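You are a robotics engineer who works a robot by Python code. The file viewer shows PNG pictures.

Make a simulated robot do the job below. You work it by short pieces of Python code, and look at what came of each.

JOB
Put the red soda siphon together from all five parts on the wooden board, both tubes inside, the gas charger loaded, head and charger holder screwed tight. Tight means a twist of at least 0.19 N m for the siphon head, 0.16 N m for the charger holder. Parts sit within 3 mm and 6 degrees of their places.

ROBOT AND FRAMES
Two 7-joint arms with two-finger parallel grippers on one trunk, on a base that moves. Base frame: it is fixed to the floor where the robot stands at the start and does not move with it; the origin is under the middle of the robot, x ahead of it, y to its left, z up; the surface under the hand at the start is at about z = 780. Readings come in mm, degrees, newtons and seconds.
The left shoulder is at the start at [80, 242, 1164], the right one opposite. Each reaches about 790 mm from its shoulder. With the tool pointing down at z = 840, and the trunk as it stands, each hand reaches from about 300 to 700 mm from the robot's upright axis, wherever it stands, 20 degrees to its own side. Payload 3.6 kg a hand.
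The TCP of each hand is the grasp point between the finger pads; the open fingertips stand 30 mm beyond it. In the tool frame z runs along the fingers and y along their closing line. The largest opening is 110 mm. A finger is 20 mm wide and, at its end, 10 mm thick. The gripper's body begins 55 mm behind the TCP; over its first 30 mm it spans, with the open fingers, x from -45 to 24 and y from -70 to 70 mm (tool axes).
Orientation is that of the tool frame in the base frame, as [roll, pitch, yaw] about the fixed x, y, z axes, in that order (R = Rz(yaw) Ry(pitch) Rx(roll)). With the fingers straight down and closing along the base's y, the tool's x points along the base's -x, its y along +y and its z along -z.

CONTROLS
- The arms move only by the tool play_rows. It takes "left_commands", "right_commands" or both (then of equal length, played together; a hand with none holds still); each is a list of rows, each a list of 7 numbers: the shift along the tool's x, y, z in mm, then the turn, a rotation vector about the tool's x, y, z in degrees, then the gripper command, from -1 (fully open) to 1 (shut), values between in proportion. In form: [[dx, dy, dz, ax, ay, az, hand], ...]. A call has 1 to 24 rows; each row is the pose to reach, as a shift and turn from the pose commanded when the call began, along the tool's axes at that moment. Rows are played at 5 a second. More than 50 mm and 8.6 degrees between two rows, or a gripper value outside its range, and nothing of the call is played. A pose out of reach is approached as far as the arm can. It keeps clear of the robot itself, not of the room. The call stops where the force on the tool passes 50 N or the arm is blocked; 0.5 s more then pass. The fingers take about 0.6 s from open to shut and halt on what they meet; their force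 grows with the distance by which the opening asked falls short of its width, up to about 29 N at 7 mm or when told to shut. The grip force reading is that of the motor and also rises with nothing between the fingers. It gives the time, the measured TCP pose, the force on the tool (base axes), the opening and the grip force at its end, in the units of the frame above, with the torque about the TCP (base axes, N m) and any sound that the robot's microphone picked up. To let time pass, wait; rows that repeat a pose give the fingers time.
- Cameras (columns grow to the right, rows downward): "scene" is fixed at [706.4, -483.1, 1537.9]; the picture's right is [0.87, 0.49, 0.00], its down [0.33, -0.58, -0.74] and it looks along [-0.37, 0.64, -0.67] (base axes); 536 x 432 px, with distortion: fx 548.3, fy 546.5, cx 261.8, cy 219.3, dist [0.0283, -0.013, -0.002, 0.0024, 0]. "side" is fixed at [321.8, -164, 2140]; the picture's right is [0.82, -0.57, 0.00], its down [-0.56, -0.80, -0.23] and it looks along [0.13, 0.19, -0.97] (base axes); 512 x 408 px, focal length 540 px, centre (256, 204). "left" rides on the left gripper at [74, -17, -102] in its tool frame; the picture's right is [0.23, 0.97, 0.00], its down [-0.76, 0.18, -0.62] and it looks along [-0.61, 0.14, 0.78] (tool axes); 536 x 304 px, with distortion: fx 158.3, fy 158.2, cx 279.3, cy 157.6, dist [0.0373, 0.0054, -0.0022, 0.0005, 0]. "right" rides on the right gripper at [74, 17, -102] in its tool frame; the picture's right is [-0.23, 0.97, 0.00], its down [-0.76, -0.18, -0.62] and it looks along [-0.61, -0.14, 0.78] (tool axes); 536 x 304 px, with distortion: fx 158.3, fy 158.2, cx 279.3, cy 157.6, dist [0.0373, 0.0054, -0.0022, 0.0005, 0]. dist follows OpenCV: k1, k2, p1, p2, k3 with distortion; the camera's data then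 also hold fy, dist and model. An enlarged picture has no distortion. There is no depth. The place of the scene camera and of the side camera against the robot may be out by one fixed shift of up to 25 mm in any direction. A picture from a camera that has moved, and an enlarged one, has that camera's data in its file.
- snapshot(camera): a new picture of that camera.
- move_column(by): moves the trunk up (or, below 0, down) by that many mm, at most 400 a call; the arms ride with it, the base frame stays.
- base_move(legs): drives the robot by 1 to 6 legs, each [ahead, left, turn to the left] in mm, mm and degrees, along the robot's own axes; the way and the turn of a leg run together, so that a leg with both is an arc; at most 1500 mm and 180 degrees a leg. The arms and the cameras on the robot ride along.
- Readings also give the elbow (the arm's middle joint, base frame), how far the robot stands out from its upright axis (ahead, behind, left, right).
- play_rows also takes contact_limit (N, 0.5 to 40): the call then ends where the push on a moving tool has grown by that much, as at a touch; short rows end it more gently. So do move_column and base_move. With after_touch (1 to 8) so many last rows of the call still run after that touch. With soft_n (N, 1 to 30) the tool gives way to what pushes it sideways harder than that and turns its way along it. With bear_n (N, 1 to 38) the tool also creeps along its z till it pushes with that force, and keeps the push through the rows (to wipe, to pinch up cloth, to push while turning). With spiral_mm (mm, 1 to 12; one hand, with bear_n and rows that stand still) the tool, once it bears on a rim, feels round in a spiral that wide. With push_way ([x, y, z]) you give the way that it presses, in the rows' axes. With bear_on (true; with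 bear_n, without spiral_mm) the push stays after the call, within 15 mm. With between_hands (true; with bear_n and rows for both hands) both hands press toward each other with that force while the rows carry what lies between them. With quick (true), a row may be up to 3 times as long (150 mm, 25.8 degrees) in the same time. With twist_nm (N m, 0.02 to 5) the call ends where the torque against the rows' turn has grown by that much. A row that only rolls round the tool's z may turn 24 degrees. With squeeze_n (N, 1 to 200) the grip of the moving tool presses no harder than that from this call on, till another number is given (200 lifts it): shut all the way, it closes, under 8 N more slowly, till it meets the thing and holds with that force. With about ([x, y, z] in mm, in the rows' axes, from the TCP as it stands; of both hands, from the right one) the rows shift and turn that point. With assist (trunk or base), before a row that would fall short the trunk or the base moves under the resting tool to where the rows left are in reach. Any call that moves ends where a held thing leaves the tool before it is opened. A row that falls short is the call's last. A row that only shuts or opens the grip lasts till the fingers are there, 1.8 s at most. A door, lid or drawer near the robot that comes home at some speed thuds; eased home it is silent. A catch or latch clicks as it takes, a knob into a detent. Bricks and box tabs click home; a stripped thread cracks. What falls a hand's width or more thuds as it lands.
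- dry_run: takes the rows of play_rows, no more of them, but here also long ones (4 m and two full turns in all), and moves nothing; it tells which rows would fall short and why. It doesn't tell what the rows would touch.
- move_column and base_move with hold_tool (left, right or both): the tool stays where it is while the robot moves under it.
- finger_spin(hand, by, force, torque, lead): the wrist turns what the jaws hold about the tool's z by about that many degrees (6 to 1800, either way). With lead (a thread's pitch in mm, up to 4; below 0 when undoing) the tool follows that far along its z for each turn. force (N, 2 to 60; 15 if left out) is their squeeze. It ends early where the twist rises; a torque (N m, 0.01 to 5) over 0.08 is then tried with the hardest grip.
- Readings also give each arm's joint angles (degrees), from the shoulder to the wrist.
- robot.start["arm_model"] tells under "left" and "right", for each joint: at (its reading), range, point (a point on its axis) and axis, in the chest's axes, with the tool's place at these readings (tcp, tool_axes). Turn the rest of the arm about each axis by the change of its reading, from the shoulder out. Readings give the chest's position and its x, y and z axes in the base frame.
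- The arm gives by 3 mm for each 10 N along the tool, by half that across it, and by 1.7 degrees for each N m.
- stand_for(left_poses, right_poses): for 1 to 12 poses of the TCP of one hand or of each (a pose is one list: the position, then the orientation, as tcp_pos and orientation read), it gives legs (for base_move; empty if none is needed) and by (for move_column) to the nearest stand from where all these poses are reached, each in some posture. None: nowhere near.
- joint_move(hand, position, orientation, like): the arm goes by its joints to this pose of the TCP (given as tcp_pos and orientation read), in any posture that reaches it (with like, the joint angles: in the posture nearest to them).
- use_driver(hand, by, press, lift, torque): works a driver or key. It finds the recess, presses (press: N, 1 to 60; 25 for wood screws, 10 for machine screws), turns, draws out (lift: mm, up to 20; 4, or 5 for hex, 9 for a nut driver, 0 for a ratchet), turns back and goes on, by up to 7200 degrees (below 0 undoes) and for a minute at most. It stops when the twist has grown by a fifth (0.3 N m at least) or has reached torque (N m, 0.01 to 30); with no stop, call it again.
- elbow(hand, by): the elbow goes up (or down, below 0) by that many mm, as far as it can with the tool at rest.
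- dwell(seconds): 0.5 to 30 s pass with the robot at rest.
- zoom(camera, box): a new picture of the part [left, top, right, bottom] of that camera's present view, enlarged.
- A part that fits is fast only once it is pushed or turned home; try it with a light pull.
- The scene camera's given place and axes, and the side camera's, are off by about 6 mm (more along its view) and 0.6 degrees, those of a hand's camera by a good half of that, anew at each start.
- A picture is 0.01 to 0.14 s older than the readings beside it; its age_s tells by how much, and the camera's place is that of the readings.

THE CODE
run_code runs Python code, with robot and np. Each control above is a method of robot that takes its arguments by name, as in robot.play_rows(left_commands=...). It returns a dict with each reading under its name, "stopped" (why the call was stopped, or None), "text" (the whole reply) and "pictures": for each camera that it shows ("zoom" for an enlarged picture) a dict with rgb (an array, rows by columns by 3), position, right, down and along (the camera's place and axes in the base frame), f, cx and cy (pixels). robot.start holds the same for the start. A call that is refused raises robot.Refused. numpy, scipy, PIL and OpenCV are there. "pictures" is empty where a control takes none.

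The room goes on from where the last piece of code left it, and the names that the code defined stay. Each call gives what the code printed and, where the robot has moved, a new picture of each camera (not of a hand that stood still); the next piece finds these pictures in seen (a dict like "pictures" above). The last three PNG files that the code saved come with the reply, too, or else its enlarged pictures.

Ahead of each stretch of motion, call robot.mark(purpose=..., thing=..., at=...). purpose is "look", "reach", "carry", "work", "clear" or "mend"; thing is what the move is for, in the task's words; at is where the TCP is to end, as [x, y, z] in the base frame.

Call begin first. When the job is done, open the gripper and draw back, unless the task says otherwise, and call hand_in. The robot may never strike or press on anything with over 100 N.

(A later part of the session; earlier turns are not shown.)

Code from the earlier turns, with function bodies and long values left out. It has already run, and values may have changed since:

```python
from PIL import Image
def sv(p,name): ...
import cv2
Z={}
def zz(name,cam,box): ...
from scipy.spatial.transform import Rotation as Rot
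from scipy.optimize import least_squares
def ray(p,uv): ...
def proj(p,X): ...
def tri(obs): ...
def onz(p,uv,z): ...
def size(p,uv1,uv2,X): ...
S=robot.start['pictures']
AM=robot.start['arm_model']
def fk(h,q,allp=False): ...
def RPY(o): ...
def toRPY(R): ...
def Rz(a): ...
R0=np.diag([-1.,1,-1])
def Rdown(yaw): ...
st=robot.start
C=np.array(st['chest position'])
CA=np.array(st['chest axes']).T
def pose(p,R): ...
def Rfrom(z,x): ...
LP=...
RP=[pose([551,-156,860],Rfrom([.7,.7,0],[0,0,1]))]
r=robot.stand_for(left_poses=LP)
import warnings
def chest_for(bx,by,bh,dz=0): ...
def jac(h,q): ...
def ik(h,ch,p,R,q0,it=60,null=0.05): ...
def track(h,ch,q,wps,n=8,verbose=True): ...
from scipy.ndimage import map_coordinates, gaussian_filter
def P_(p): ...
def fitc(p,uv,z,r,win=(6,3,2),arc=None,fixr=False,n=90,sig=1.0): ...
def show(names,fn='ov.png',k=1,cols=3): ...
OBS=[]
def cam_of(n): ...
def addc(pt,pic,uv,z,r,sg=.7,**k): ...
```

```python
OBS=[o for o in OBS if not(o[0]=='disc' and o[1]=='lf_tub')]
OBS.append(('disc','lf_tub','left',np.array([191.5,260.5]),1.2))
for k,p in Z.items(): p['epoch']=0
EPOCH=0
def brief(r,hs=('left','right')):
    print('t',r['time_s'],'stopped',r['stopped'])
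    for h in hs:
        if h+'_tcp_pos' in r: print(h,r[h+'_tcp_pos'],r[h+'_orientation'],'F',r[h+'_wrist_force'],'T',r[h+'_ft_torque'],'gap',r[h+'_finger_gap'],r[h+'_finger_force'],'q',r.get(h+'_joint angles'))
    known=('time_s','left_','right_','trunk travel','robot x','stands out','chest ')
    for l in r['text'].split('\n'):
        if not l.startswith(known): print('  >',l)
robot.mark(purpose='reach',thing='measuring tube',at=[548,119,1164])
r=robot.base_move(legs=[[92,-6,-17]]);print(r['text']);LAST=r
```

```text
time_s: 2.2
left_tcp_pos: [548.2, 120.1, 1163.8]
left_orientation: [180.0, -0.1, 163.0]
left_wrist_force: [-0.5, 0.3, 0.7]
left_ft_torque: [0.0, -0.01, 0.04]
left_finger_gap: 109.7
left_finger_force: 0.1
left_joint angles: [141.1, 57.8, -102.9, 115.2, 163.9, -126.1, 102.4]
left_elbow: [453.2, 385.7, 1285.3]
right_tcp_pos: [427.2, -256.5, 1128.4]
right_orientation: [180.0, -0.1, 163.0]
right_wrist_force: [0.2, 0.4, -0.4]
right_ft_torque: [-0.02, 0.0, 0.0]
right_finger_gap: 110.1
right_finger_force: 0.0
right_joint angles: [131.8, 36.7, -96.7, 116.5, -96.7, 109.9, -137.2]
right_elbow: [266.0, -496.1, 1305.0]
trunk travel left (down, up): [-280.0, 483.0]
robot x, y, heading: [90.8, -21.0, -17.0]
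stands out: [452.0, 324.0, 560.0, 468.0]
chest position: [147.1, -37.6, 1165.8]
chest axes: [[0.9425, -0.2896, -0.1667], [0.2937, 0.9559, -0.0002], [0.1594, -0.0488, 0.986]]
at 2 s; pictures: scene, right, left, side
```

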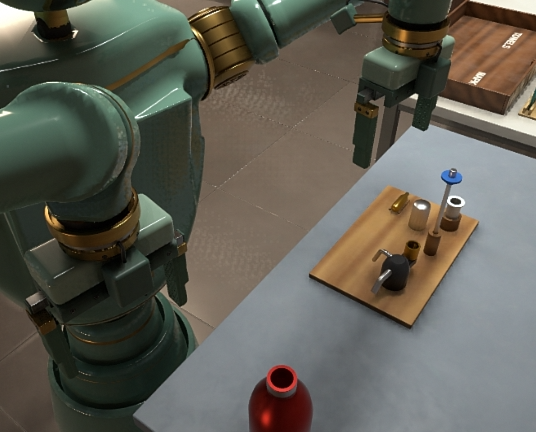

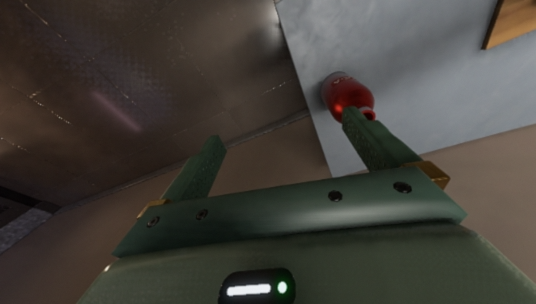

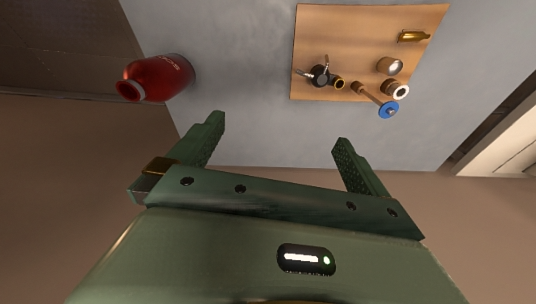

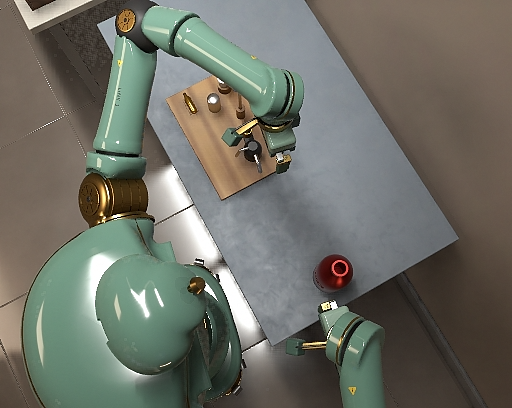

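```python
EPOCH=1
def zz(name,cam,box,save=True):
    p=robot.zoom(camera=cam,box=[int(round(b)) for b in box])['pictures']['zoom']; p['epoch']=EPOCH; Z[name]=p
    if save: sv(p,name+'.png')
    return p
zz('lf1_tub','left',[345,52,425,122],False);zz('lf1_head','left',[283,50,373,105],False);zz('lf1_bot','left',[108,50,198,105],False)
zz('lf1_ch','left',[370,0,460,55],False);zz('sc1_fing','scene',[345,60,450,175],False);zz('sc1_ch','scene',[380,180,440,235],False)
show(['lf1_tub','lf1_head','lf1_bot','lf1_ch','sc1_fing','sc1_ch'])
```

```text
at 2 s; pictures: ov.png
```

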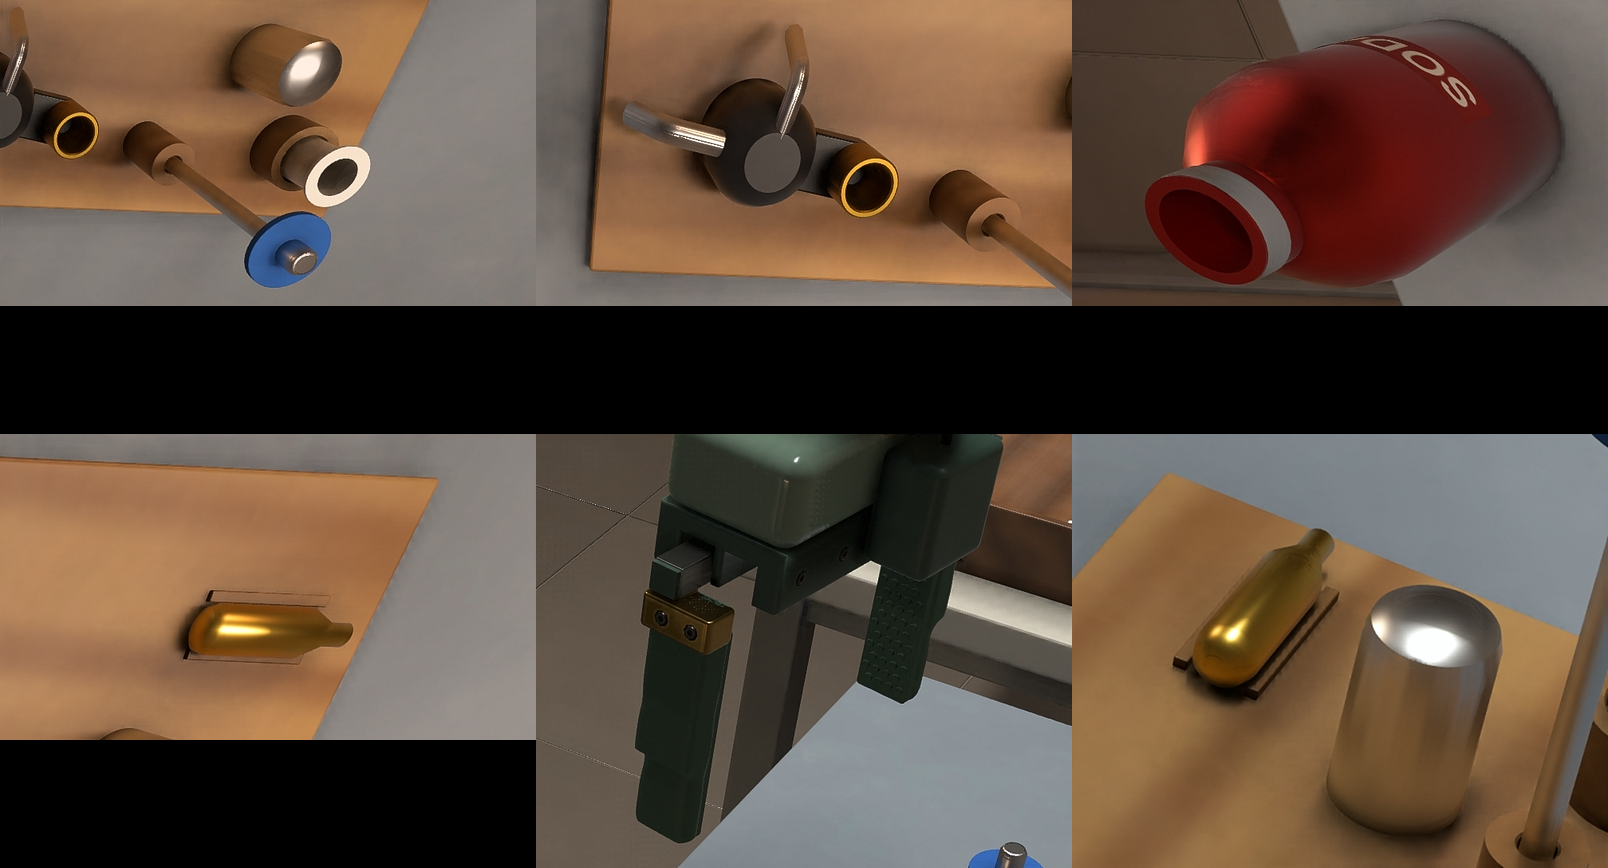

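```python
addc('meas','lf1_tub',(337,176),836,10.5,win=(4,2));addc('disc','lf1_tub',(288,250),957,17,win=(3,2),arc=(-100,120))
addc('head','lf1_head',(237,163),831,12.3,win=(4,2));addc('sock','lf1_head',(333,186),834,10.3,win=(3,2));addc('bot','lf1_bot',(134,231),955,13.8,win=(5,3,2))
def addp(pt,pic,uv,sg=1.5): OBS.append((pt,pic,cam_of(pic),np.array(uv,float),sg))
addp('c1','sc_tub',(481,262));addp('c1','sd_tub',(345,28));addp('c2','sc_tub',(85,101));addp('c2','lf_tub',(412,17));addp('c2','lf1_ch',(438,45));addp('c2','sc1_ch',(97,39))
addp('c3','sd_head',(484,311));addp('c3','lf_head',(65,192));addp('c3','lf1_head',(54,267))
addp('c4','rt_parts',(105,28))
addp('stub','sc_tub',(370,36));addp('stub','sd_tub',(396,135));addp('stub','lf1_tub',(304,263))
addp('stand','sc_tub',(292,311));addp('stand','sd_tub',(406,293));addp('stand','lf_tub',(190,155));addp('stand','lf1_head',(458,225));addp('stand','rt_parts',(328,244))
OBS=[o for o in OBS if o[0]!='c4']
CAL={c:np.zeros(6) for c in ['scene','side','left','right']}
def corr(p,d,dw=None):
    A=np.stack([p['right'],p['down'],p['along']],1);q=dict(p)
    pos=np.array(p['position'])+A@d[:3];A=A@Rot.from_rotvec(np.radians(d[3:6])).as_matrix()
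    if dw is not None: pos=pos+dw[:3];A=Rot.from_rotvec(np.radians(dw[3:])).as_matrix()@A
    q['position']=pos;q['right'],q['down'],q['along']=A.T;return q
KNOWN={} # point -> (xyz, sigma xyz)
def BA(verbose=True):
    global CAL,PT,EP
    names=sorted({o[0] for o in OBS});cams=list(CAL);eps=sorted({(o[2],Z[o[1]]['epoch']) for o in OBS if o[2] in('left','right')})
    X0=[]
    for n in names:
        ob=[(o[1],o[3]) for o in OBS if o[0]==n]
        X0.append(KNOWN[n][0] if n in KNOWN else tri(ob)[0])
    x0=np.r_[np.zeros(24+3+6*len(eps)),np.ravel(X0)]
    def unpack(x): return dict(zip(cams,x[:24].reshape(4,6))),x[24:27],dict(zip(eps,x[27:27+6*len(eps)].reshape(-1,6))),dict(zip(names,x[27+6*len(eps):].reshape(-1,3)))
    def f(x):
        cal,sh,ep,pt=unpack(x);res=[];cache={}
        for n,pic,cam,uv,sg in OBS:
            if pic not in cache: cache[pic]=corr(Z[pic],cal[cam],ep.get((cam,Z[pic]['epoch'])))
            res+=list((proj(cache[pic],pt[n])[0]-uv)/sg)
        for c in cams:
            if c in('scene','side'):
                A=np.stack([S[c]['right'],S[c]['down'],S[c]['along']],1)
                res+=list((cal[c][:3]-A.T@sh)/np.array([3.5,3.5,6]))+list(cal[c][3:]/.4)
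            else: res+=list(cal[c][:3]/2.2)+list(cal[c][3:]/.25)
        res+=list(sh/12)
        for e in ep.values(): res+=list(e[:3]/.5)+list(e[3:]/.06)
        for n in KNOWN:
            if n in pt: res+=list((pt[n]-KNOWN[n][0])/KNOWN[n][1])
        return np.array(res)
    o=least_squares(f,x0,x_scale='jac');CAL,sh,EP,PT=unpack(o.x)
    sd=np.sqrt(np.diag(np.linalg.inv(o.jac.T@o.jac)));_,_,_,SD=unpack(sd)
    if verbose:
        print('cost',o.cost,'shift',sh)
        for c in cams: print(c,CAL[c][:3],np.round(CAL[c][3:],2).tolist())
        for n in names: print(n,PT[n],'+-',SD[n])
        rr=o.fun[:2*len(OBS)].reshape(-1,2)
        print('big',[(OBS[i][0],OBS[i][1],np.round(rr[i],1).tolist()) for i in range(len(OBS)) if np.abs(rr[i]).max()>2])
def CP(n):
    p=Z[n];c=cam_of(n);return corr(p,CAL[c],EP.get((c,p['epoch'])))
BA()
zz('lf1_f1','left',[170,100,250,170],False);zz('lf1_f2','left',[315,125,395,195],False)
show(['lf1_tub','lf1_head','lf1_bot','lf1_f1','lf1_f2'])
```

```text
meas lf1_tub [337.  177.1] [622.1 425.5 836. ] r 10.68 rms 0.20
disc lf1_tub [288.  251.6] [611.9 331.5 957. ] r 17.47 rms 0.25
head lf1_head [235.9 162.9] [576.1 224.8 831. ] r 12.32 rms 0.18
sock lf1_head [332.9 187.8] [588.8 268.6 834. ] r 10.56 rms 0.18
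bot lf1_bot [133.9 231.9] [ 546.4 -156.4  955. ] r 13.73 rms 0.19
cost 17.445878531352083 shift [-6.6  8.7 -3.7]
scene [ 0.4 -6.3 16.7] [-0.02, -0.19, -0.21]
side [-9.5  0.2  3.3] [-0.19, 0.22, 0.09]
left [-1.1  1.7 -3.4] [-0.12, -0.21, -0.09]
right [ 2.  -0.4  4.2] [-0.09, -0.13, 0.03]
bot [ 544.6 -154.2  965.9] +- [2.1 1.8 2.4]
c1 [667.9 457.6 786.1] +- [3.  3.4 3.4]
c2 [469.5 479.8 785.2] +- [2.4 3.4 3.5]
c3 [634.  140.5 784.2] +- [2.6 2.1 3.4]
disc [608.7 324.  966.9] +- [2.4 2.4 2.3]
head [574.  219.1 843.2] +- [2.3 2.2 2.7]
meas [618.3 414.  849.7] +- [2.6 2.9 2.8]
sock [586.2 261.8 846.4] +- [2.4 2.3 2.7]
stand [608.9 324.1 837.3] +- [2.6 2.6 2.9]
stub [608.4 323.7 979.8] +- [2.4 2.5 2.4]
big []
at 2 s; pictures: ov.png
```

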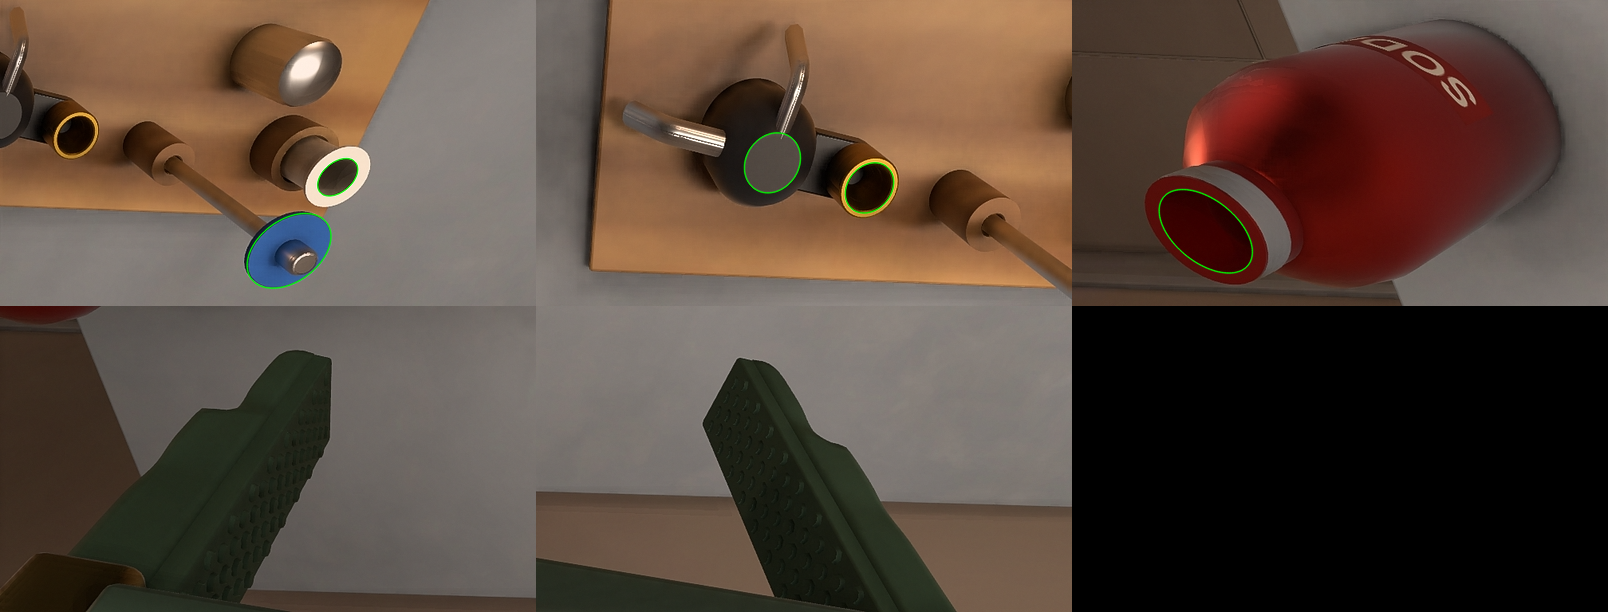

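```python
def tool_of(p,h):
    # tool pose implied by the camera's given pose
    return np.array(p['position']),np.stack([p['right'],p['down'],p['along']],1)
def tcp(r,h): return np.array(r[h+'_tcp_pos']),RPY(r[h+'_orientation'])
p,R=tcp(LAST,'left')
for n in ['lf1_f1','lf1_f2','sc1_fing']:
    print(n)
    for y in (-54.85,54.85):
        X=np.array([p+R@[x,y,30] for x in (10,-10)])
        print(y,'raw',proj(Z[n],X).ravel(),'cal',proj(CP(n),X).ravel())
for n in ['lf1_f1','lf_tub']:
    pp,RR=tcp(LAST if n=='lf1_f1' else st,'left');o,A=tool_of(Z[n],'left');print(RR.T@(o-pp),np.round(RR.T@A,4).tolist())
zz('sc1_f2','scene',[400,100,450,140],False);zz('sc1_rf','scene',[160,265,210,310],False);zz('sc1_f1','scene',[345,135,390,175],False)
show(['sc1_f2','sc1_rf','sc1_f1'])
```

```text
lf1_f1
-54.85 raw [309.2  50.9 309.2 138.6] cal [326.3  45.3 325.  131.3]
54.85 raw [824.9 160.2 786.8 231.6] cal [829.7 153.5 791.9 223.9]
lf1_f2
-54.85 raw [-317.2  -57.6 -317.2   29.7] cal [-300.2  -63.2 -301.4   22.5]
54.85 raw [196.7  51.3 158.7 122.4] cal [201.5  44.7 163.9 114.8]
sc1_fing
-54.85 raw [ 98.  349.9 144.9 375.6] cal [113.2 363.7 161.3 390.3]
54.85 raw [292.6 229.3 338.7 251.2] cal [312.4 239.8 359.8 262.6]
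[  74.6  -17.6 -101.5] [[0.2264, -0.7617, -0.6072], [0.974, 0.177, 0.1411], [-0.0, -0.6233, 0.7819]]
[  75.1  -16.3 -100.7] [[0.225, -0.7621, -0.6071], [0.9744, 0.1766, 0.1392], [0.0012, -0.6229, 0.7824]]
at 2 s; pictures: ov.png
```

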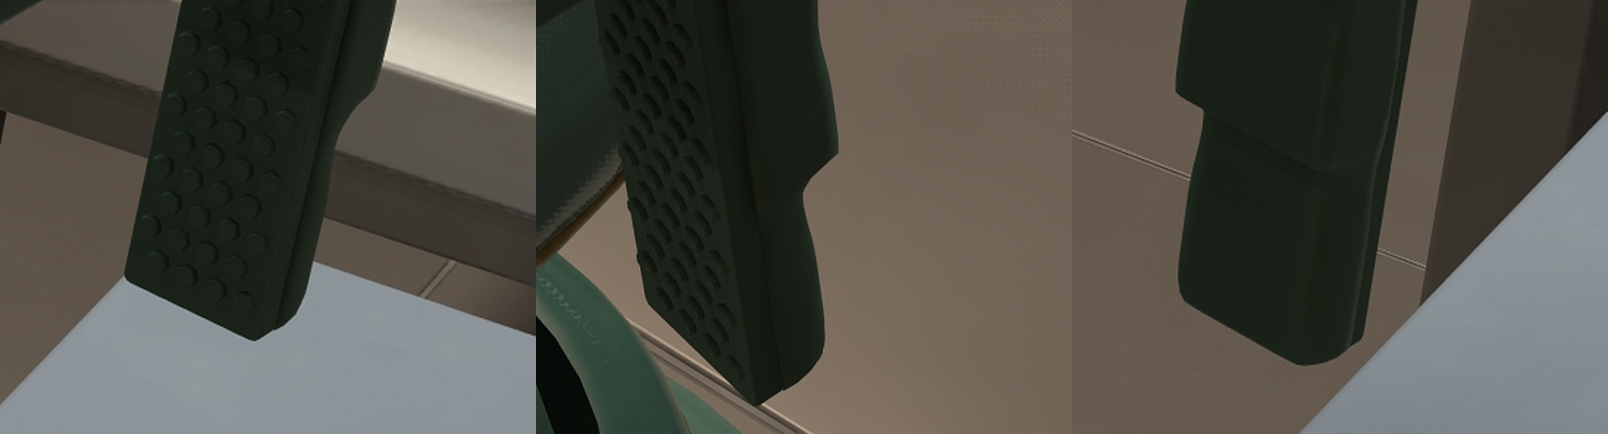

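```python
p,R=tcp(LAST,'left');pr,Rr=tcp(LAST,'right')
def known(n,X,s=.8): KNOWN[n]=(np.array(X),np.ones(3)*s)
for n,x,y in [('fa',9.7,-55.2),('fb',-9.7,-55.2),('fc',9.7,55.2),('fd',-9.7,55.2)]: known(n,p+R@[x,y,30])
known('ra',pr+Rr@[9.7,55.3,30]);known('rb',pr+Rr@[-9.7,55.3,30])
addp('fa','lf1_f1',(331,52),2);addp('fb','lf1_f1',(330,135),2);addp('fc','lf1_f2',(202,52),2);addp('fd','lf1_f2',(167,118),2)
addp('fc','sc1_f2',(124,278),3);addp('fd','sc1_f2',(255,341),3);addp('ra','sc1_rf',(111,303),3);addp('rb','sc1_rf',(220,406),3)
BA()
def T3(obs): return tri([(CP(n),uv) for n,uv in obs])
print('holder top',T3([('sc1_ch',(362,187)),('lf1_tub',(312,74)),('sd_tub',(232,232)),('rt_parts',(468,165))]))
print('holder base',onz(CP('sc1_ch'),(322,357),PT['c2'][2]),onz(CP('sd_tub'),(242,287),PT['c2'][2]))
print('ch tip',T3([('sc1_ch',(250,103)),('lf1_ch',(351,200)),('sd_tub',(46,199)),('lf_tub',(370,72))]))
print('ch butt centre',T3([('sc1_ch',(155,218)),('lf1_ch',(215,196)),('sd_tub',(108,313)),('lf_tub',(313,52))]))
print('spout',T3([('sc_head',(104,385)),('sd_head',(308,360)),('lf_head',(106,78)),('lf1_head',(92,112))]))
print('lever',T3([('sc_head',(106,190)),('sd_head',(153,261)),('lf_head',(265,58)),('lf1_head',(259,28))]))
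print('lever root',T3([('sc_head',(222,163)),('sd_head',(232,208)),('lf1_head',(249,131))]))
print('lever bend',T3([('sc_head',(155,130)),('sd_head',(175,225)),('lf1_head',(264,68))]))
print('spout root',T3([('sc_head',(204,254)),('sd_head',(277,253)),('lf1_head',(189,142))]))
print('spout bend',T3([('sc_head',(145,305)),('sd_head',(294,300)),('lf1_head',(134,132))]))
```

```text
cost 19.954556295732736 shift [-8.   9.9 -3.6]
scene [-0.  -8.9 17.9] [-0.04, -0.27, -0.32]
side [-10.7   0.7   5.7] [-0.19, 0.22, 0.01]
left [-2.3  1.  -5.3] [-0.14, -0.1, -0.12]
right [ 1.9 -0.2  3.2] [-0.08, -0.01, 0.01]
bot [ 542.9 -153.2  968.1] +- [0.6 0.7 0.9]
c1 [664.6 455.7 790.2] +- [1.5 1.8 2.3]
c2 [467.  477.7 789. ] +- [1.4 2.1 2.5]
c3 [631.5 140.3 787.5] +- [1.3 1.  2.2]
disc [605.8 322.8 970. ] +- [0.9 0.9 1. ]
fa [ 522.6   70.1 1133.8] +- [0.5 0.6 0.7]
fb [ 541.4   64.5 1133.8] +- [0.6 0.6 0.7]
fc [ 555.4  175.7 1133.5] +- [0.5 0.6 0.6]
fd [ 573.8  170.2 1133.5] +- [0.5 0.6 0.6]
head [571.6 218.4 846.5] +- [1.  0.9 1.2]
meas [615.3 412.4 853.3] +- [1.2 1.2 1.5]
ra [ 433.9 -200.8 1098.5] +- [0.6 0.6 0.7]
rb [ 452.3 -206.4 1098.6] +- [0.6 0.6 0.7]
sock [583.7 260.9 849.8] +- [1.  0.9 1.2]
stand [606.1 323.  840.9] +- [1.2 1.2 1.6]
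stub [605.6 322.4 982.9] +- [0.9 1.1 1.3]
big []
holder top (array([561.5, 382.9, 845.8]), array([0.3, 0.6, 1. , 1.3]))
holder base [562.1 383.8 789. ] [562.8 383.  789. ]
ch tip (array([515.3, 458.9, 799.8]), array([0.1, 1.1, 0.6, 0.7]))
ch butt centre (array([509.5, 403.9, 797.3]), array([0.5, 0.9, 1.9, 1.7]))
spout (array([555.3, 160.1, 807.6]), array([0.6, 0.7, 0.9, 0.9]))
lever (array([527.8, 230.5, 808.9]), array([0.7, 0.4, 0.9, 1.5]))
lever root (array([560.5, 222.1, 843.7]), array([0.7, 1.8, 1.5]))
lever bend (array([538.3, 228.4, 840.2]), array([1. , 0.1, 1.1]))
spout root (array([566.3, 199.3, 830.6]), array([0.3, 1.5, 1.4]))
spout bend (array([560. , 176.6, 829. ]), array([1.9, 2.1, 0.4]))
at 2 s; pictures: none, as the robot has not moved
```

```python
from scipy.interpolate import PchipInterpolator
from scipy.spatial.transform import Slerp
CMD={h:list(tcp(LAST,h))+[-1.0] for h in ('left','right')}
def gcmd(mm): return float(np.clip(1-2*mm/110,-1,1))
def dense(h,wps,vl=45,va=8):
    P=[CMD[h][0]];Rs=[CMD[h][1]];G=[CMD[h][2]]
    for w in wps:
        P.append(np.array(w[0],float));Rs.append(Rs[-1] if len(w)<2 or w[1] is None else w[1]);G.append(G[-1] if len(w)<3 or w[2] is None else w[2])
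    P=np.array(P);RR=Rot.from_matrix(np.array(Rs))
    c=np.maximum(np.maximum(np.linalg.norm(np.diff(P,axis=0),axis=1)/vl,np.degrees((RR[1:]*RR[:-1].inv()).magnitude())/va),.05)
    s=np.r_[0,np.cumsum(c)];u=np.linspace(0,s[-1],400)
    p=PchipInterpolator(s,P)(u);sl=Slerp(s,RR);R=sl(u)
    m=np.r_[0,np.cumsum(np.maximum(np.maximum(np.linalg.norm(np.diff(p,axis=0),axis=1)/vl,np.degrees((R[1:]*R[:-1].inv()).magnitude())/va),1e-6))]
    return dict(u=u,m=m,p=PchipInterpolator(s,P),R=sl,g=lambda x:np.interp(x,s,G))
def sample(d,n,ease=True):
    w=np.ones(n)
    if ease and n>=4: w[0]=.55;w[-1]=.4
    if ease and n>=7: w[-2]=.75
    f=np.cumsum(w)/w.sum();u=np.minimum(np.interp(f*d['m'][-1],d['m'],d['u']),d['u'][-1])
    return [(d['p'](x),d['R'](x).as_matrix(),float(d['g'](x))) for x in u]
def nrows(d,ease=True):
    L=d['m'][-1];return int(np.ceil(L+(1.3 if L>5 else 1.05 if L>2.2 else 0)*ease-1e-6)) or 1
def torows(h,poses):
    p0,R0_,_=CMD[h]
    return [[float(x) for x in np.r_[R0_.T@(p-p0),np.degrees(Rot.from_matrix(R0_.T@R).as_rotvec()),g]] for p,R,g in poses]
def plan(left=None,right=None,vl=45,va=8,n=None,ease=True):
    D={h:dense(h,w,vl,va) for h,w in (('left',left),('right',right)) if w}
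    n=n or max(nrows(d,ease) for d in D.values())
    return {h:sample(d,n,ease) for h,d in D.items()}
def dry(pl):
    r=robot.dry_run(**{h+'_commands':torows(h,ps[:24]) for h,ps in pl.items()});print(r['text'])
def play(pl,quiet=False,blend=.4,**kw):
    global LAST,EPOCH
    n=len(next(iter(pl.values())))
    for i in range(0,n,24):
        r=robot.play_rows(**{h+'_commands':torows(h,ps[i:i+24]) for h,ps in pl.items()},**kw);LAST=r;EPOCH+=1
        for h,ps in pl.items():
            p,R,g=ps[i:i+24][-1];pm,Rm=tcp(r,h);F=np.linalg.norm(r[h+'_wrist_force'])
            if r['stopped'] or 'bear_n' in kw or 'soft_n' in kw or np.linalg.norm(pm-p)>5: CMD[h]=[pm,Rm,g]
            else:
                b=blend if F<3 else 0
                CMD[h]=[p+b*(pm-p),Rot.from_rotvec(b*Rot.from_matrix(Rm@R.T).as_rotvec()).as_matrix()@R,g]
            if not quiet: print(h,'miss',pm-p,np.round(np.degrees(Rot.from_matrix(Rm@R.T).as_rotvec()),2).tolist())
        if r['stopped']: break
    if not quiet: brief(r,tuple(pl))
    return r
def handpts(h,gap):
    s=-1 if h=='left' else 1;Q=[]
    for sy in (-1,1):
        for x in (-10,0,10):
            for z in np.linspace(-55,30,9):
                for t in (0,10 if z>10 else 16): Q.append([x,sy*(gap/2+t),z])
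    for z in (-55,-70,-85,-110):
        for x in (-24,0,24):
            for y in np.linspace(-70,70,9): Q.append([x,y,z])
        for y in (-30,-15,0,15,30): Q+= [[-45,y,z],[-35,y,z]]
    for z in (-130,-160,-190,-220):
        for a in np.linspace(0,2*np.pi,12,endpoint=False): Q.append([50*np.cos(a),50*np.sin(a),z])
    for dx in (-20,0,22):
        for dy in (-20,20):
            for dz in (-35,12): Q.append([78+dx,s*17+dy,-102+dz])
    return np.array(Q,float)
BOT=PT['bot'].copy();TAB=777.
CYL={'bottle':(BOT[:2],41.5,TAB,935),'neck':(BOT[:2],18,935,968),'riser':(PT['disc'][:2],4,789,983),'disc':(PT['disc'][:2],17,962,970),'meas':(PT['meas'][:2],17,789,853),'holder':(np.array([562,383]),17,789,850),'head':(PT['head'][:2],24,789,846.5),'sock':(PT['sock'][:2],13,810,850),'rstand':(PT['disc'][:2],12,789,841),'table':(np.array([650,200]),520,700,TAB)}
def clear(pl,skip=()):
    for h,ps in pl.items():
        out={}
        ps=[tuple(CMD[h])]+ps
        for i,(p,R,g) in enumerate(ps):
            X=p+handpts(h,(1-g)*55)@R.T
            for k,(c,r,z0,z1) in CYL.items():
                if k in skip: continue
                dr=np.linalg.norm(X[:,:2]-c,axis=1)-r;dz=np.maximum(z0-X[:,2],X[:,2]-z1)
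                d=np.where((dr>0)&(dz>0),np.hypot(dr,dz),np.maximum(dr,dz)).min()
                if k not in out or d<out[k][0]: out[k]=(round(float(d),1),i)
        print(h,len(ps)-1,'rows',{k:v for k,v in out.items() if v[0]<40})
AZ=55;RZ=Rz(AZ)@np.array([np.cos(np.radians(10)),0,-np.sin(np.radians(10))]);RR_=Rfrom(RZ,[0,0,1])
GB=np.array([BOT[0],BOT[1],845.])
M=PT['meas'].copy()
pl=plan(left=[([596,330,1110],Rdown(-62),gcmd(80)),([M[0],M[1]+3,1030],Rdown(-85),gcmd(56)),([M[0],M[1],925],Rdown(-85))],
        right=[(GB-RZ*150+[0,0,110],Rot.from_rotvec(.6*Rot.from_matrix(RR_@CMD['right'][1].T).as_rotvec()).as_matrix()@CMD['right'][1]),(GB-RZ*100,RR_)])
clear(pl);dry(pl)
```

```text
left 18 rows {'riser': (39.5, 18), 'disc': (28.3, 18)}
right 18 rows {}
every row is in reach
at 2 s; pictures: scene, side
```

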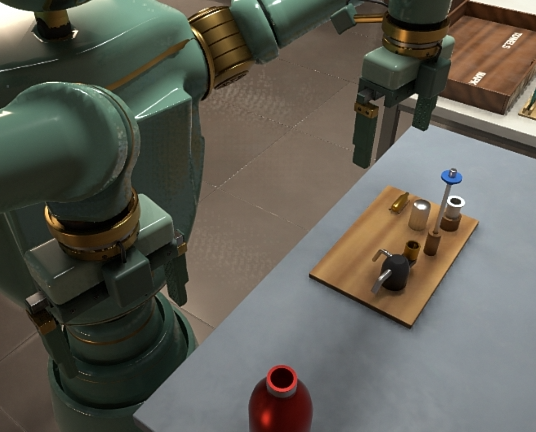

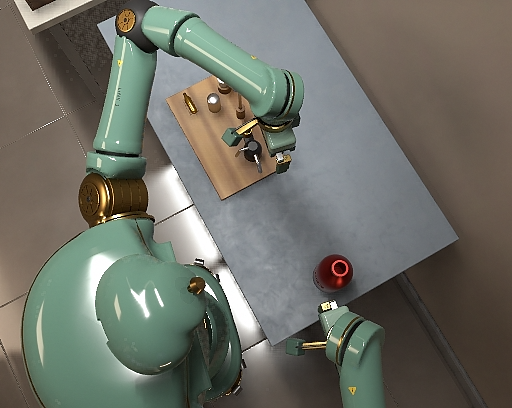

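```python
GB=np.array([BOT[0],BOT[1],837.])
pl=plan(left=[([596,330,1110],Rdown(-62),gcmd(80)),([M[0],M[1]+3,1030],Rdown(-85),gcmd(56)),([M[0],M[1],920],Rdown(-85))],
        right=[(GB-RZ*150+[0,0,110],Rot.from_rotvec(.6*Rot.from_matrix(RR_@CMD['right'][1].T).as_rotvec()).as_matrix()@CMD['right'][1]),(GB-RZ*90,RR_)])
clear(pl)
robot.mark(purpose='reach',thing='measuring tube (left hand) and siphon bottle (right hand)',at=[float(M[0]),float(M[1]),920])
r=play(pl)
```

```text
left 18 rows {'riser': (39.5, 18), 'disc': (27.0, 18), 'meas': (38.6, 18)}
right 18 rows {'bottle': (38.0, 18)}
left miss [-0.1 -0.5  0.1] [-0.19, -0.12, -0.1]
right miss [-1.7  0.5  1.2] [-0.0, 0.17, -0.01]
t 6.4 stopped None
left [615.2, 411.9, 920.1] [179.9, 0.2, 94.9] F [-0.5, 0.0, -0.2] T [-0.02, -0.01, 0.0] gap 56.4 0.0 q [130.4, 94.4, -128.3, 96.8, 117.5, -99.3, -34.2]
right [490.4, -225.3, 853.8] [-179.2, -79.9, 54.2] F [0.4, -0.3, -0.2] T [-0.01, 0.01, -0.02] gap 110.1 0.0 q [40.6, 49.7, -67.6, 104.6, -35.1, 22.4, -111.6]
  > left joints allow a turn about the tool's z of: [140.0, -200.0]
  > right joints allow a turn about the tool's z of: [360.0, -80.0]
at 6 s; pictures: scene, right, left, side
```

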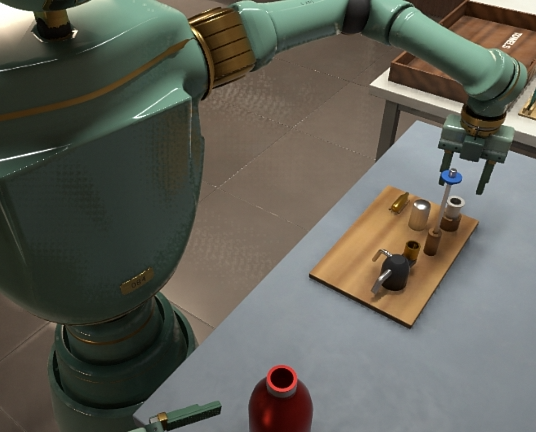

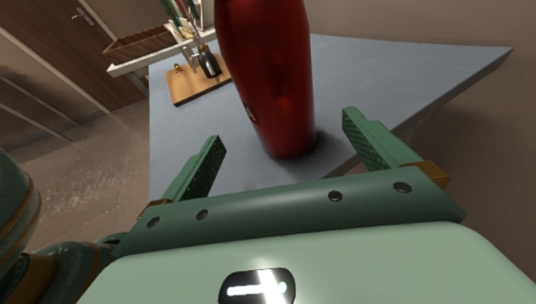

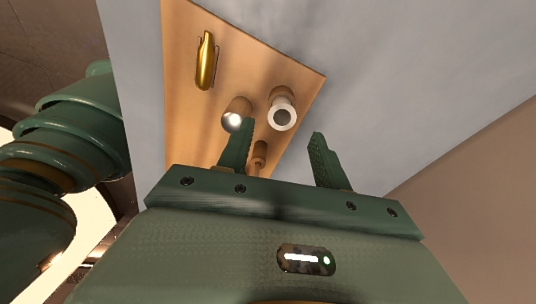

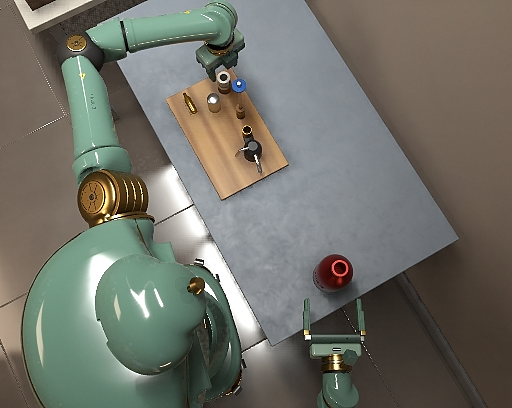

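```python
zz('lf2_meas','left',[240,68,330,138],False);zz('lf2_hold','left',[195,85,285,140],False);zz('lf2_ch','left',[165,22,255,98],False)
zz('rt2_bot','right',[190,0,350,170],False);zz('rt2_parts','right',[160,20,250,110],False);zz('sc2_l','scene',[425,140,515,240],False)
show(['lf2_meas','lf2_hold','lf2_ch','rt2_bot','rt2_parts','sc2_l'])
print(proj(CP('lf2_meas'),[PT['meas'],PT['c1']]))
```

```text
[[254.6 212.5]
 [448.6  45.9]]
at 6 s; pictures: ov.png
```

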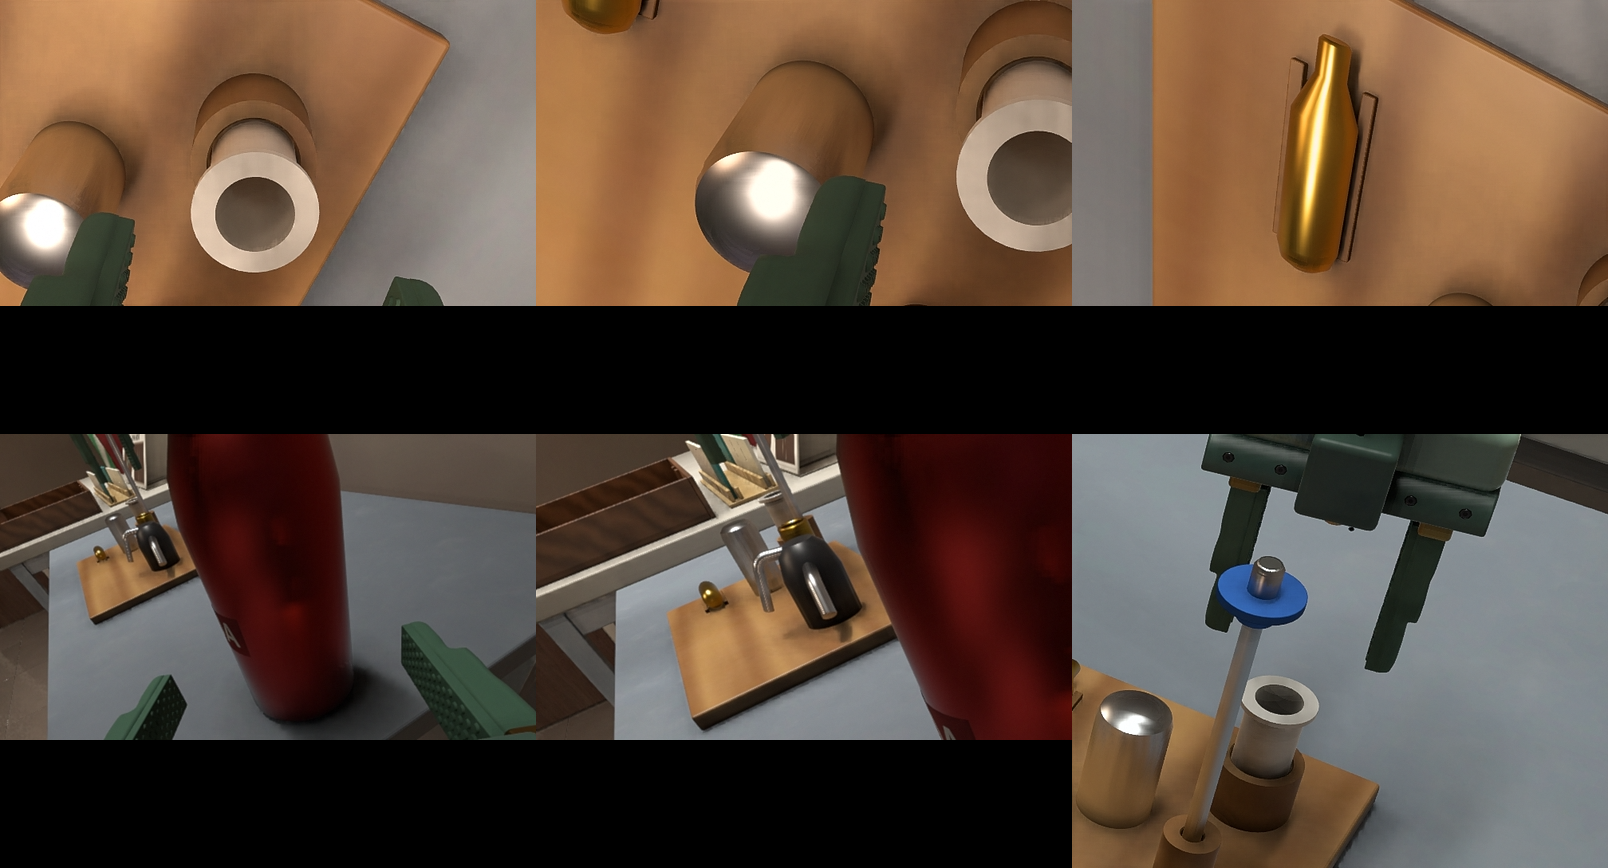

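```python
addc('meas','lf2_meas',(255,213),853,10.3,win=(4,2));addp('c1','lf2_meas',(449,41),2)
BA(False)
for k in ['bot','meas','disc','stub','head','sock','c1','c2','c3']: print(k,PT[k])
print(CAL)
def ring(n,c,r,nrm=(0,0,1)):
    th=np.linspace(0,2*np.pi,80);nrm=np.array(nrm,float);nrm/=np.linalg.norm(nrm);a=np.cross(nrm,[1,.1,.2]);a/=np.linalg.norm(a);b=np.cross(nrm,a)
    Z[n].setdefault('ov',[]).append((proj(CP(n),np.array(c)+r*(np.outer(np.cos(th),a)+np.outer(np.sin(th),b))),None))
def clr(*ns):
    for n in ns: Z[n]['ov']=[]
f=fitc(CP('lf2_meas'),(255,212),PT['meas'][2],16.6,win=(4,2));print(f)
for z in (777,810,850,890,905): ring('rt2_bot',[*PT['bot'][:2],z],40.5)
for n in ['lf2_hold','sc1_ch','lf1_tub','sc2_l']:
    clr(n)
    for z in (789.5,842): ring(n,[562,383,z],16.5)
    ring(n,[562,383,850],1)
show(['rt2_bot','lf2_hold','sc1_ch','lf1_tub','sc2_l'])
```

```text
meas lf2_meas [254.6 215.1] [618.  412.5 853. ] r 10.19 rms 0.08
bot [ 542.9 -153.2  968.1]
meas [615.3 412.  853.9]
disc [605.8 322.5 970.2]
stub [605.6 322.1 983.1]
head [571.6 218.3 846.8]
sock [583.6 260.7 850.1]
c1 [664.6 456.7 789.1]
c2 [467.1 477.2 789.6]
c3 [631.4 140.3 787.9]
{'scene': array([-0.1, -8.6, 18.1, -0. , -0.3, -0.3]), 'side': array([-10.1,   1.4,   6.3,  -0.2,   0.2,   0. ]), 'left': array([-2.4,  0.9, -5.2, -0.2, -0.1, -0.1]), 'right': array([ 1.9, -0.3,  3.2, -0.1, -0. ,  0. ])}
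{'uv': array([254.5, 214.9]), 'c': array([615.3, 412. , 853.9]), 'r': np.float64(16.78606852548573), 'rms': np.float64(0.1956051737170253)}
at 6 s; pictures: ov.png
```

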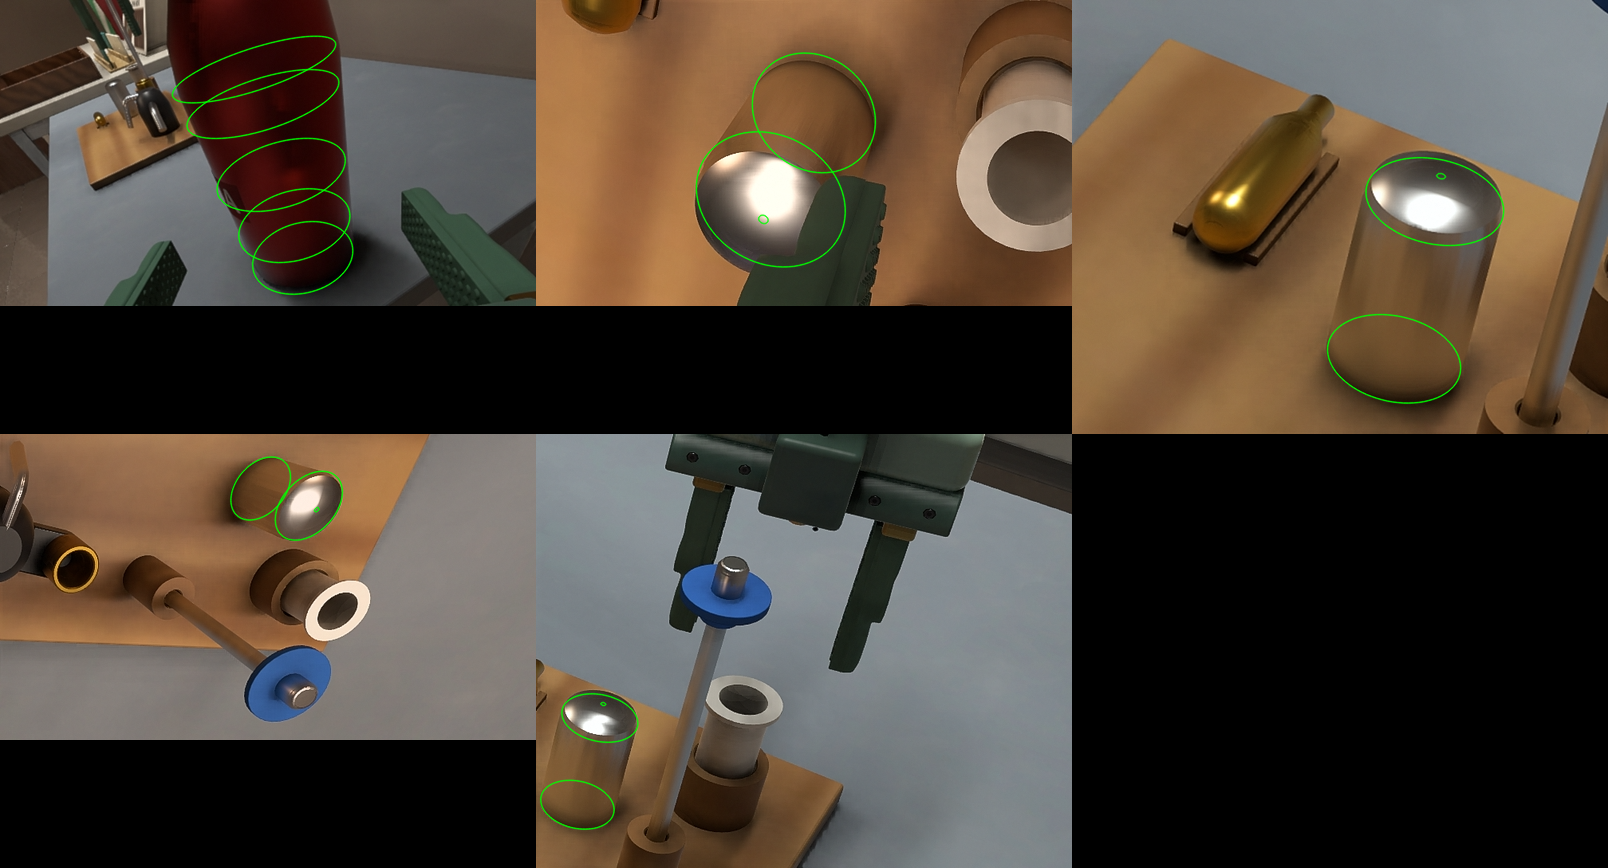

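```python
M=PT['meas'].copy();CYL['holder']=(np.array([562,382]),16.5,789,850)
ML=np.array([M[0],M[1],M[2]+30-6.5])
pl=plan(left=[(ML,Rdown(-85),gcmd(46))],right=[(GB-RZ*25,RR_,-1),(GB-RZ*2,RR_,gcmd(100))],vl=22)
clear(pl)
for h in pl: pl[h]+= [pl[h][-1]]+[(pl[h][-1][0],pl[h][-1][1],1.0)]*2
robot.mark(purpose='reach',thing='measuring tube (left hand) and siphon bottle (right hand)',at=[float(x) for x in ML])
r=play(pl)
zz('lf3_meas','left',[225,95,325,165],False);zz('sc3_l','scene',[425,170,490,240],False);zz('sc3_bot','scene',[235,352,325,432],False);zz('sd3_bot','side',[300,240,370,305],False)
show(['lf3_meas','sc3_l','sc3_bot','sd3_bot'],cols=2)
```

```text
left 6 rows {'riser': (39.1, 6), 'disc': (26.1, 6), 'meas': (5.9, 6), 'holder': (10.5, 5)}
right 6 rows {'bottle': (8.5, 6), 'table': (25.6, 6)}
left miss [ 0.4  0.6 -0.2] [-0.08, -0.21, 0.0]
right miss [ 0.5 -1.3  0.7] [-0.0, 0.0, 0.2]
t 9.6 stopped None
left [615.7, 412.6, 877.2] [179.8, 0.1, 95.0] F [0.5, -0.7, 1.0] T [-0.02, -0.01, -0.01] gap 31.9 28.9 q [125.2, 92.0, -132.3, 94.8, 113.1, -87.0, -39.0]
right [542.3, -156.1, 838.0] [180.0, -80.0, 55.2] F [-0.6, -0.3, 0.3] T [0.01, -0.04, 0.03] gap 79.5 29.1 q [47.1, 35.4, -74.1, 94.9, -38.1, 16.0, -105.9]
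  > left joints allow a turn about the tool's z of: [130.0, -210.0]
  > right joints allow a turn about the tool's z of: [360.0, -90.0]
at 10 s; pictures: scene, right, left, side, ov.png
```

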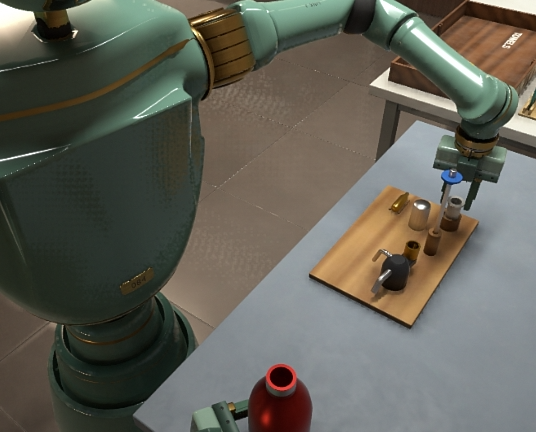

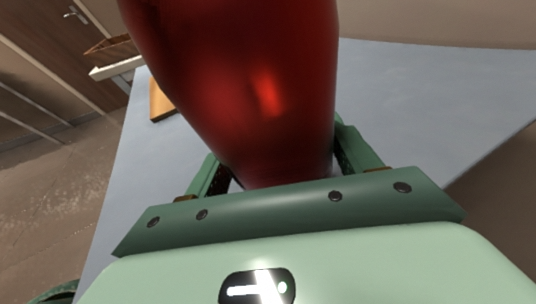

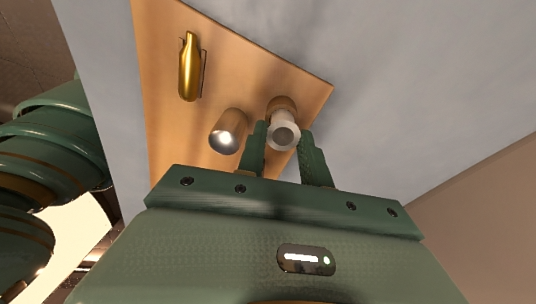

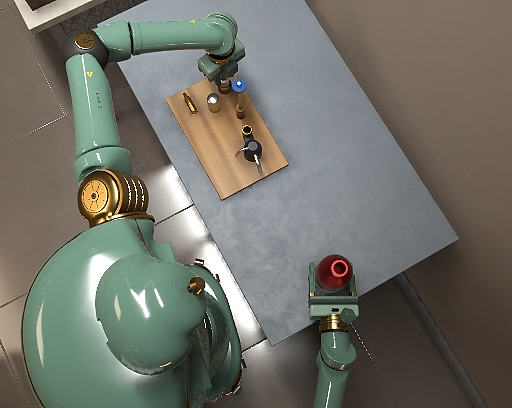

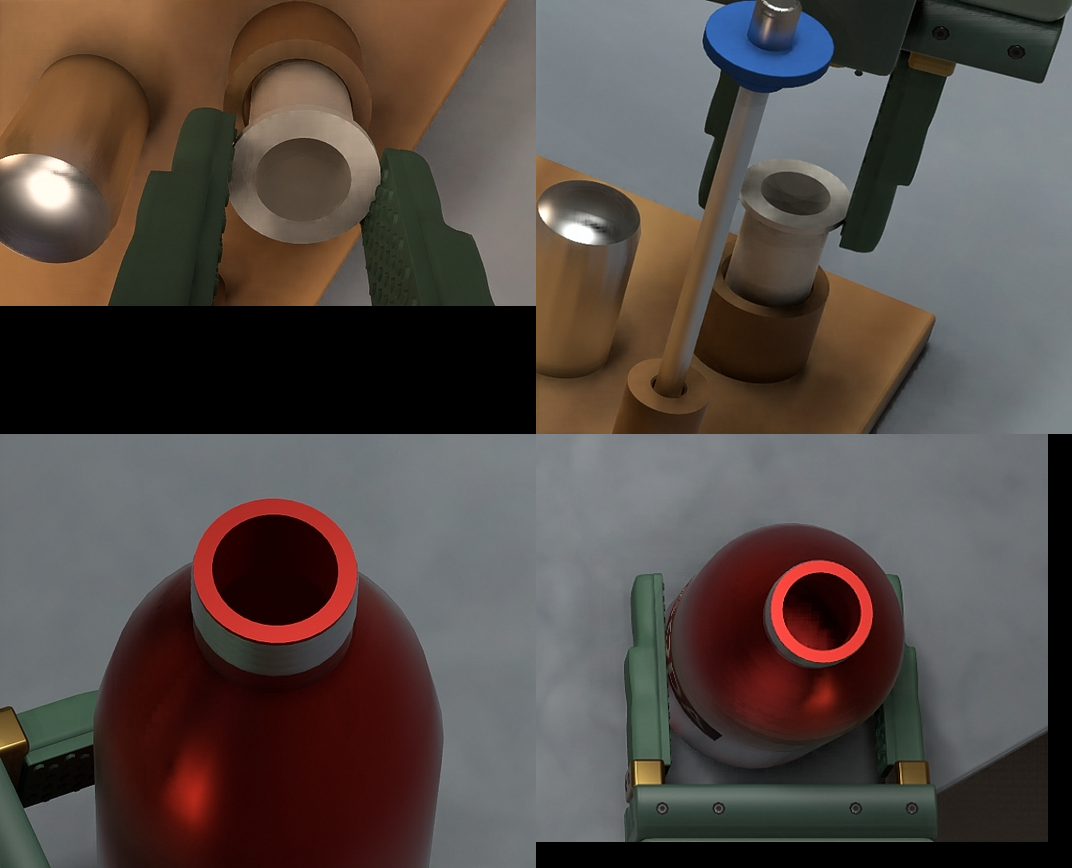

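```python
def botfit(a,b=None,uva=(275,137),uvb=(285,177),z=968.1):
    f=fitc(CP(a),uva,z,13.6,win=(6,3,2));print(a,f['c'],round(f['r'],2),round(f['rms'],2))
    if b:
        g=fitc(CP(b),uvb,z,13.5,win=(6,3,2));print(b,g['c'],round(g['r'],2),round(g['rms'],2));print(tri([(CP(a),f['uv']),(CP(b),g['uv'])]))
    return f['c']
botfit('sc_bot','sd_bot',(278,141),(288,177))
BOT=botfit('sc3_bot','sd3_bot')
f=fitc(CP('lf3_meas'),(304,178),853.9,10.3,win=(5,3,2));p,R=tcp(LAST,'left');print(f,R.T@(f['c']-p))
g=fitc(CP('sc3_l'),(260,193),853.9,10.3,win=(5,3,2));print(g,tri([(CP('lf3_meas'),f['uv']),(CP('sc3_l'),g['uv'])]))
p0=CMD['left'][0]
pl=plan(left=[(p0+[0,0,45],None),(p0+[-3,0,85],Rdown(-84)),([560,385,1045],Rdown(-62)),([530,280,1090],Rdown(-40)),([538,-60,1092],Rdown(-6)),([BOT[0],BOT[1],1072],Rdown(0))],vl=42)
clear(pl,skip=('meas',));dry(pl)
for p,R,g in pl['left']: print(p,np.round(np.linalg.norm(p[:2]-PT['disc'][:2])))
```

```text
sc_bot [ 542.9 -153.1  968.1] 13.45 0.23
sd_bot [ 542.9 -153.1  968.1] 13.41 0.18
(array([ 543. , -153.1,  968.1]), array([0., 0.]))
sc3_bot [ 541.6 -152.2  968.1] 13.47 0.23
sd3_bot [ 542.  -152.7  968.1] 13.42 0.16
(array([ 541.9, -152.7,  969. ]), array([0., 0.]))
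{'uv': array([302.5, 181. ]), 'c': array([616.3, 412.6, 853.9]), 'r': np.float64(10.386359729917308), 'rms': np.float64(0.07144275695550252)} [-0.   0.5 23.3]
{'uv': array([259.1, 192.8]), 'c': array([615.9, 412.6, 853.9]), 'r': np.float64(10.406412318425842), 'rms': np.float64(0.10065026540244612)} (array([616.1, 412.6, 854. ]), array([0.1, 0.1]))
left 20 rows {'riser': (39.4, 0), 'disc': (26.4, 0), 'holder': (31.9, 0)}
every row is in reach
[615.4 412.2 899.7] 90.0
[614.7 412.2 940.3] 90.0
[608.1 411.3 978.1] 89.0
[ 588.4  403.6 1010. ] 83.0
[ 566.2  390.7 1036.7] 79.0
[ 551.2  370.5 1058.3] 73.0
[ 538.9  336.4 1076.5] 68.0
[ 531.2  298.3 1088.1] 78.0
[ 530.1  257.9 1090.3] 100.0
[ 530.5  217.2 1090.8] 129.0
[ 531.2  176.5 1091.2] 164.0
[ 532.1  135.9 1091.4] 201.0
[ 533.2   95.2 1091.7] 239.0
[ 534.4   54.6 1091.8] 277.0
[ 535.7   13.9 1091.9] 316.0
[ 537.   -26.7 1092. ] 356.0
[ 538.2  -67.3 1091.8] 396.0
[ 539.7 -107.3 1084.8] 435.0
[ 540.9 -136.6 1076.4] 464.0
[ 541.6 -152.2 1072. ] 479.0
at 10 s; pictures: scene, side
```

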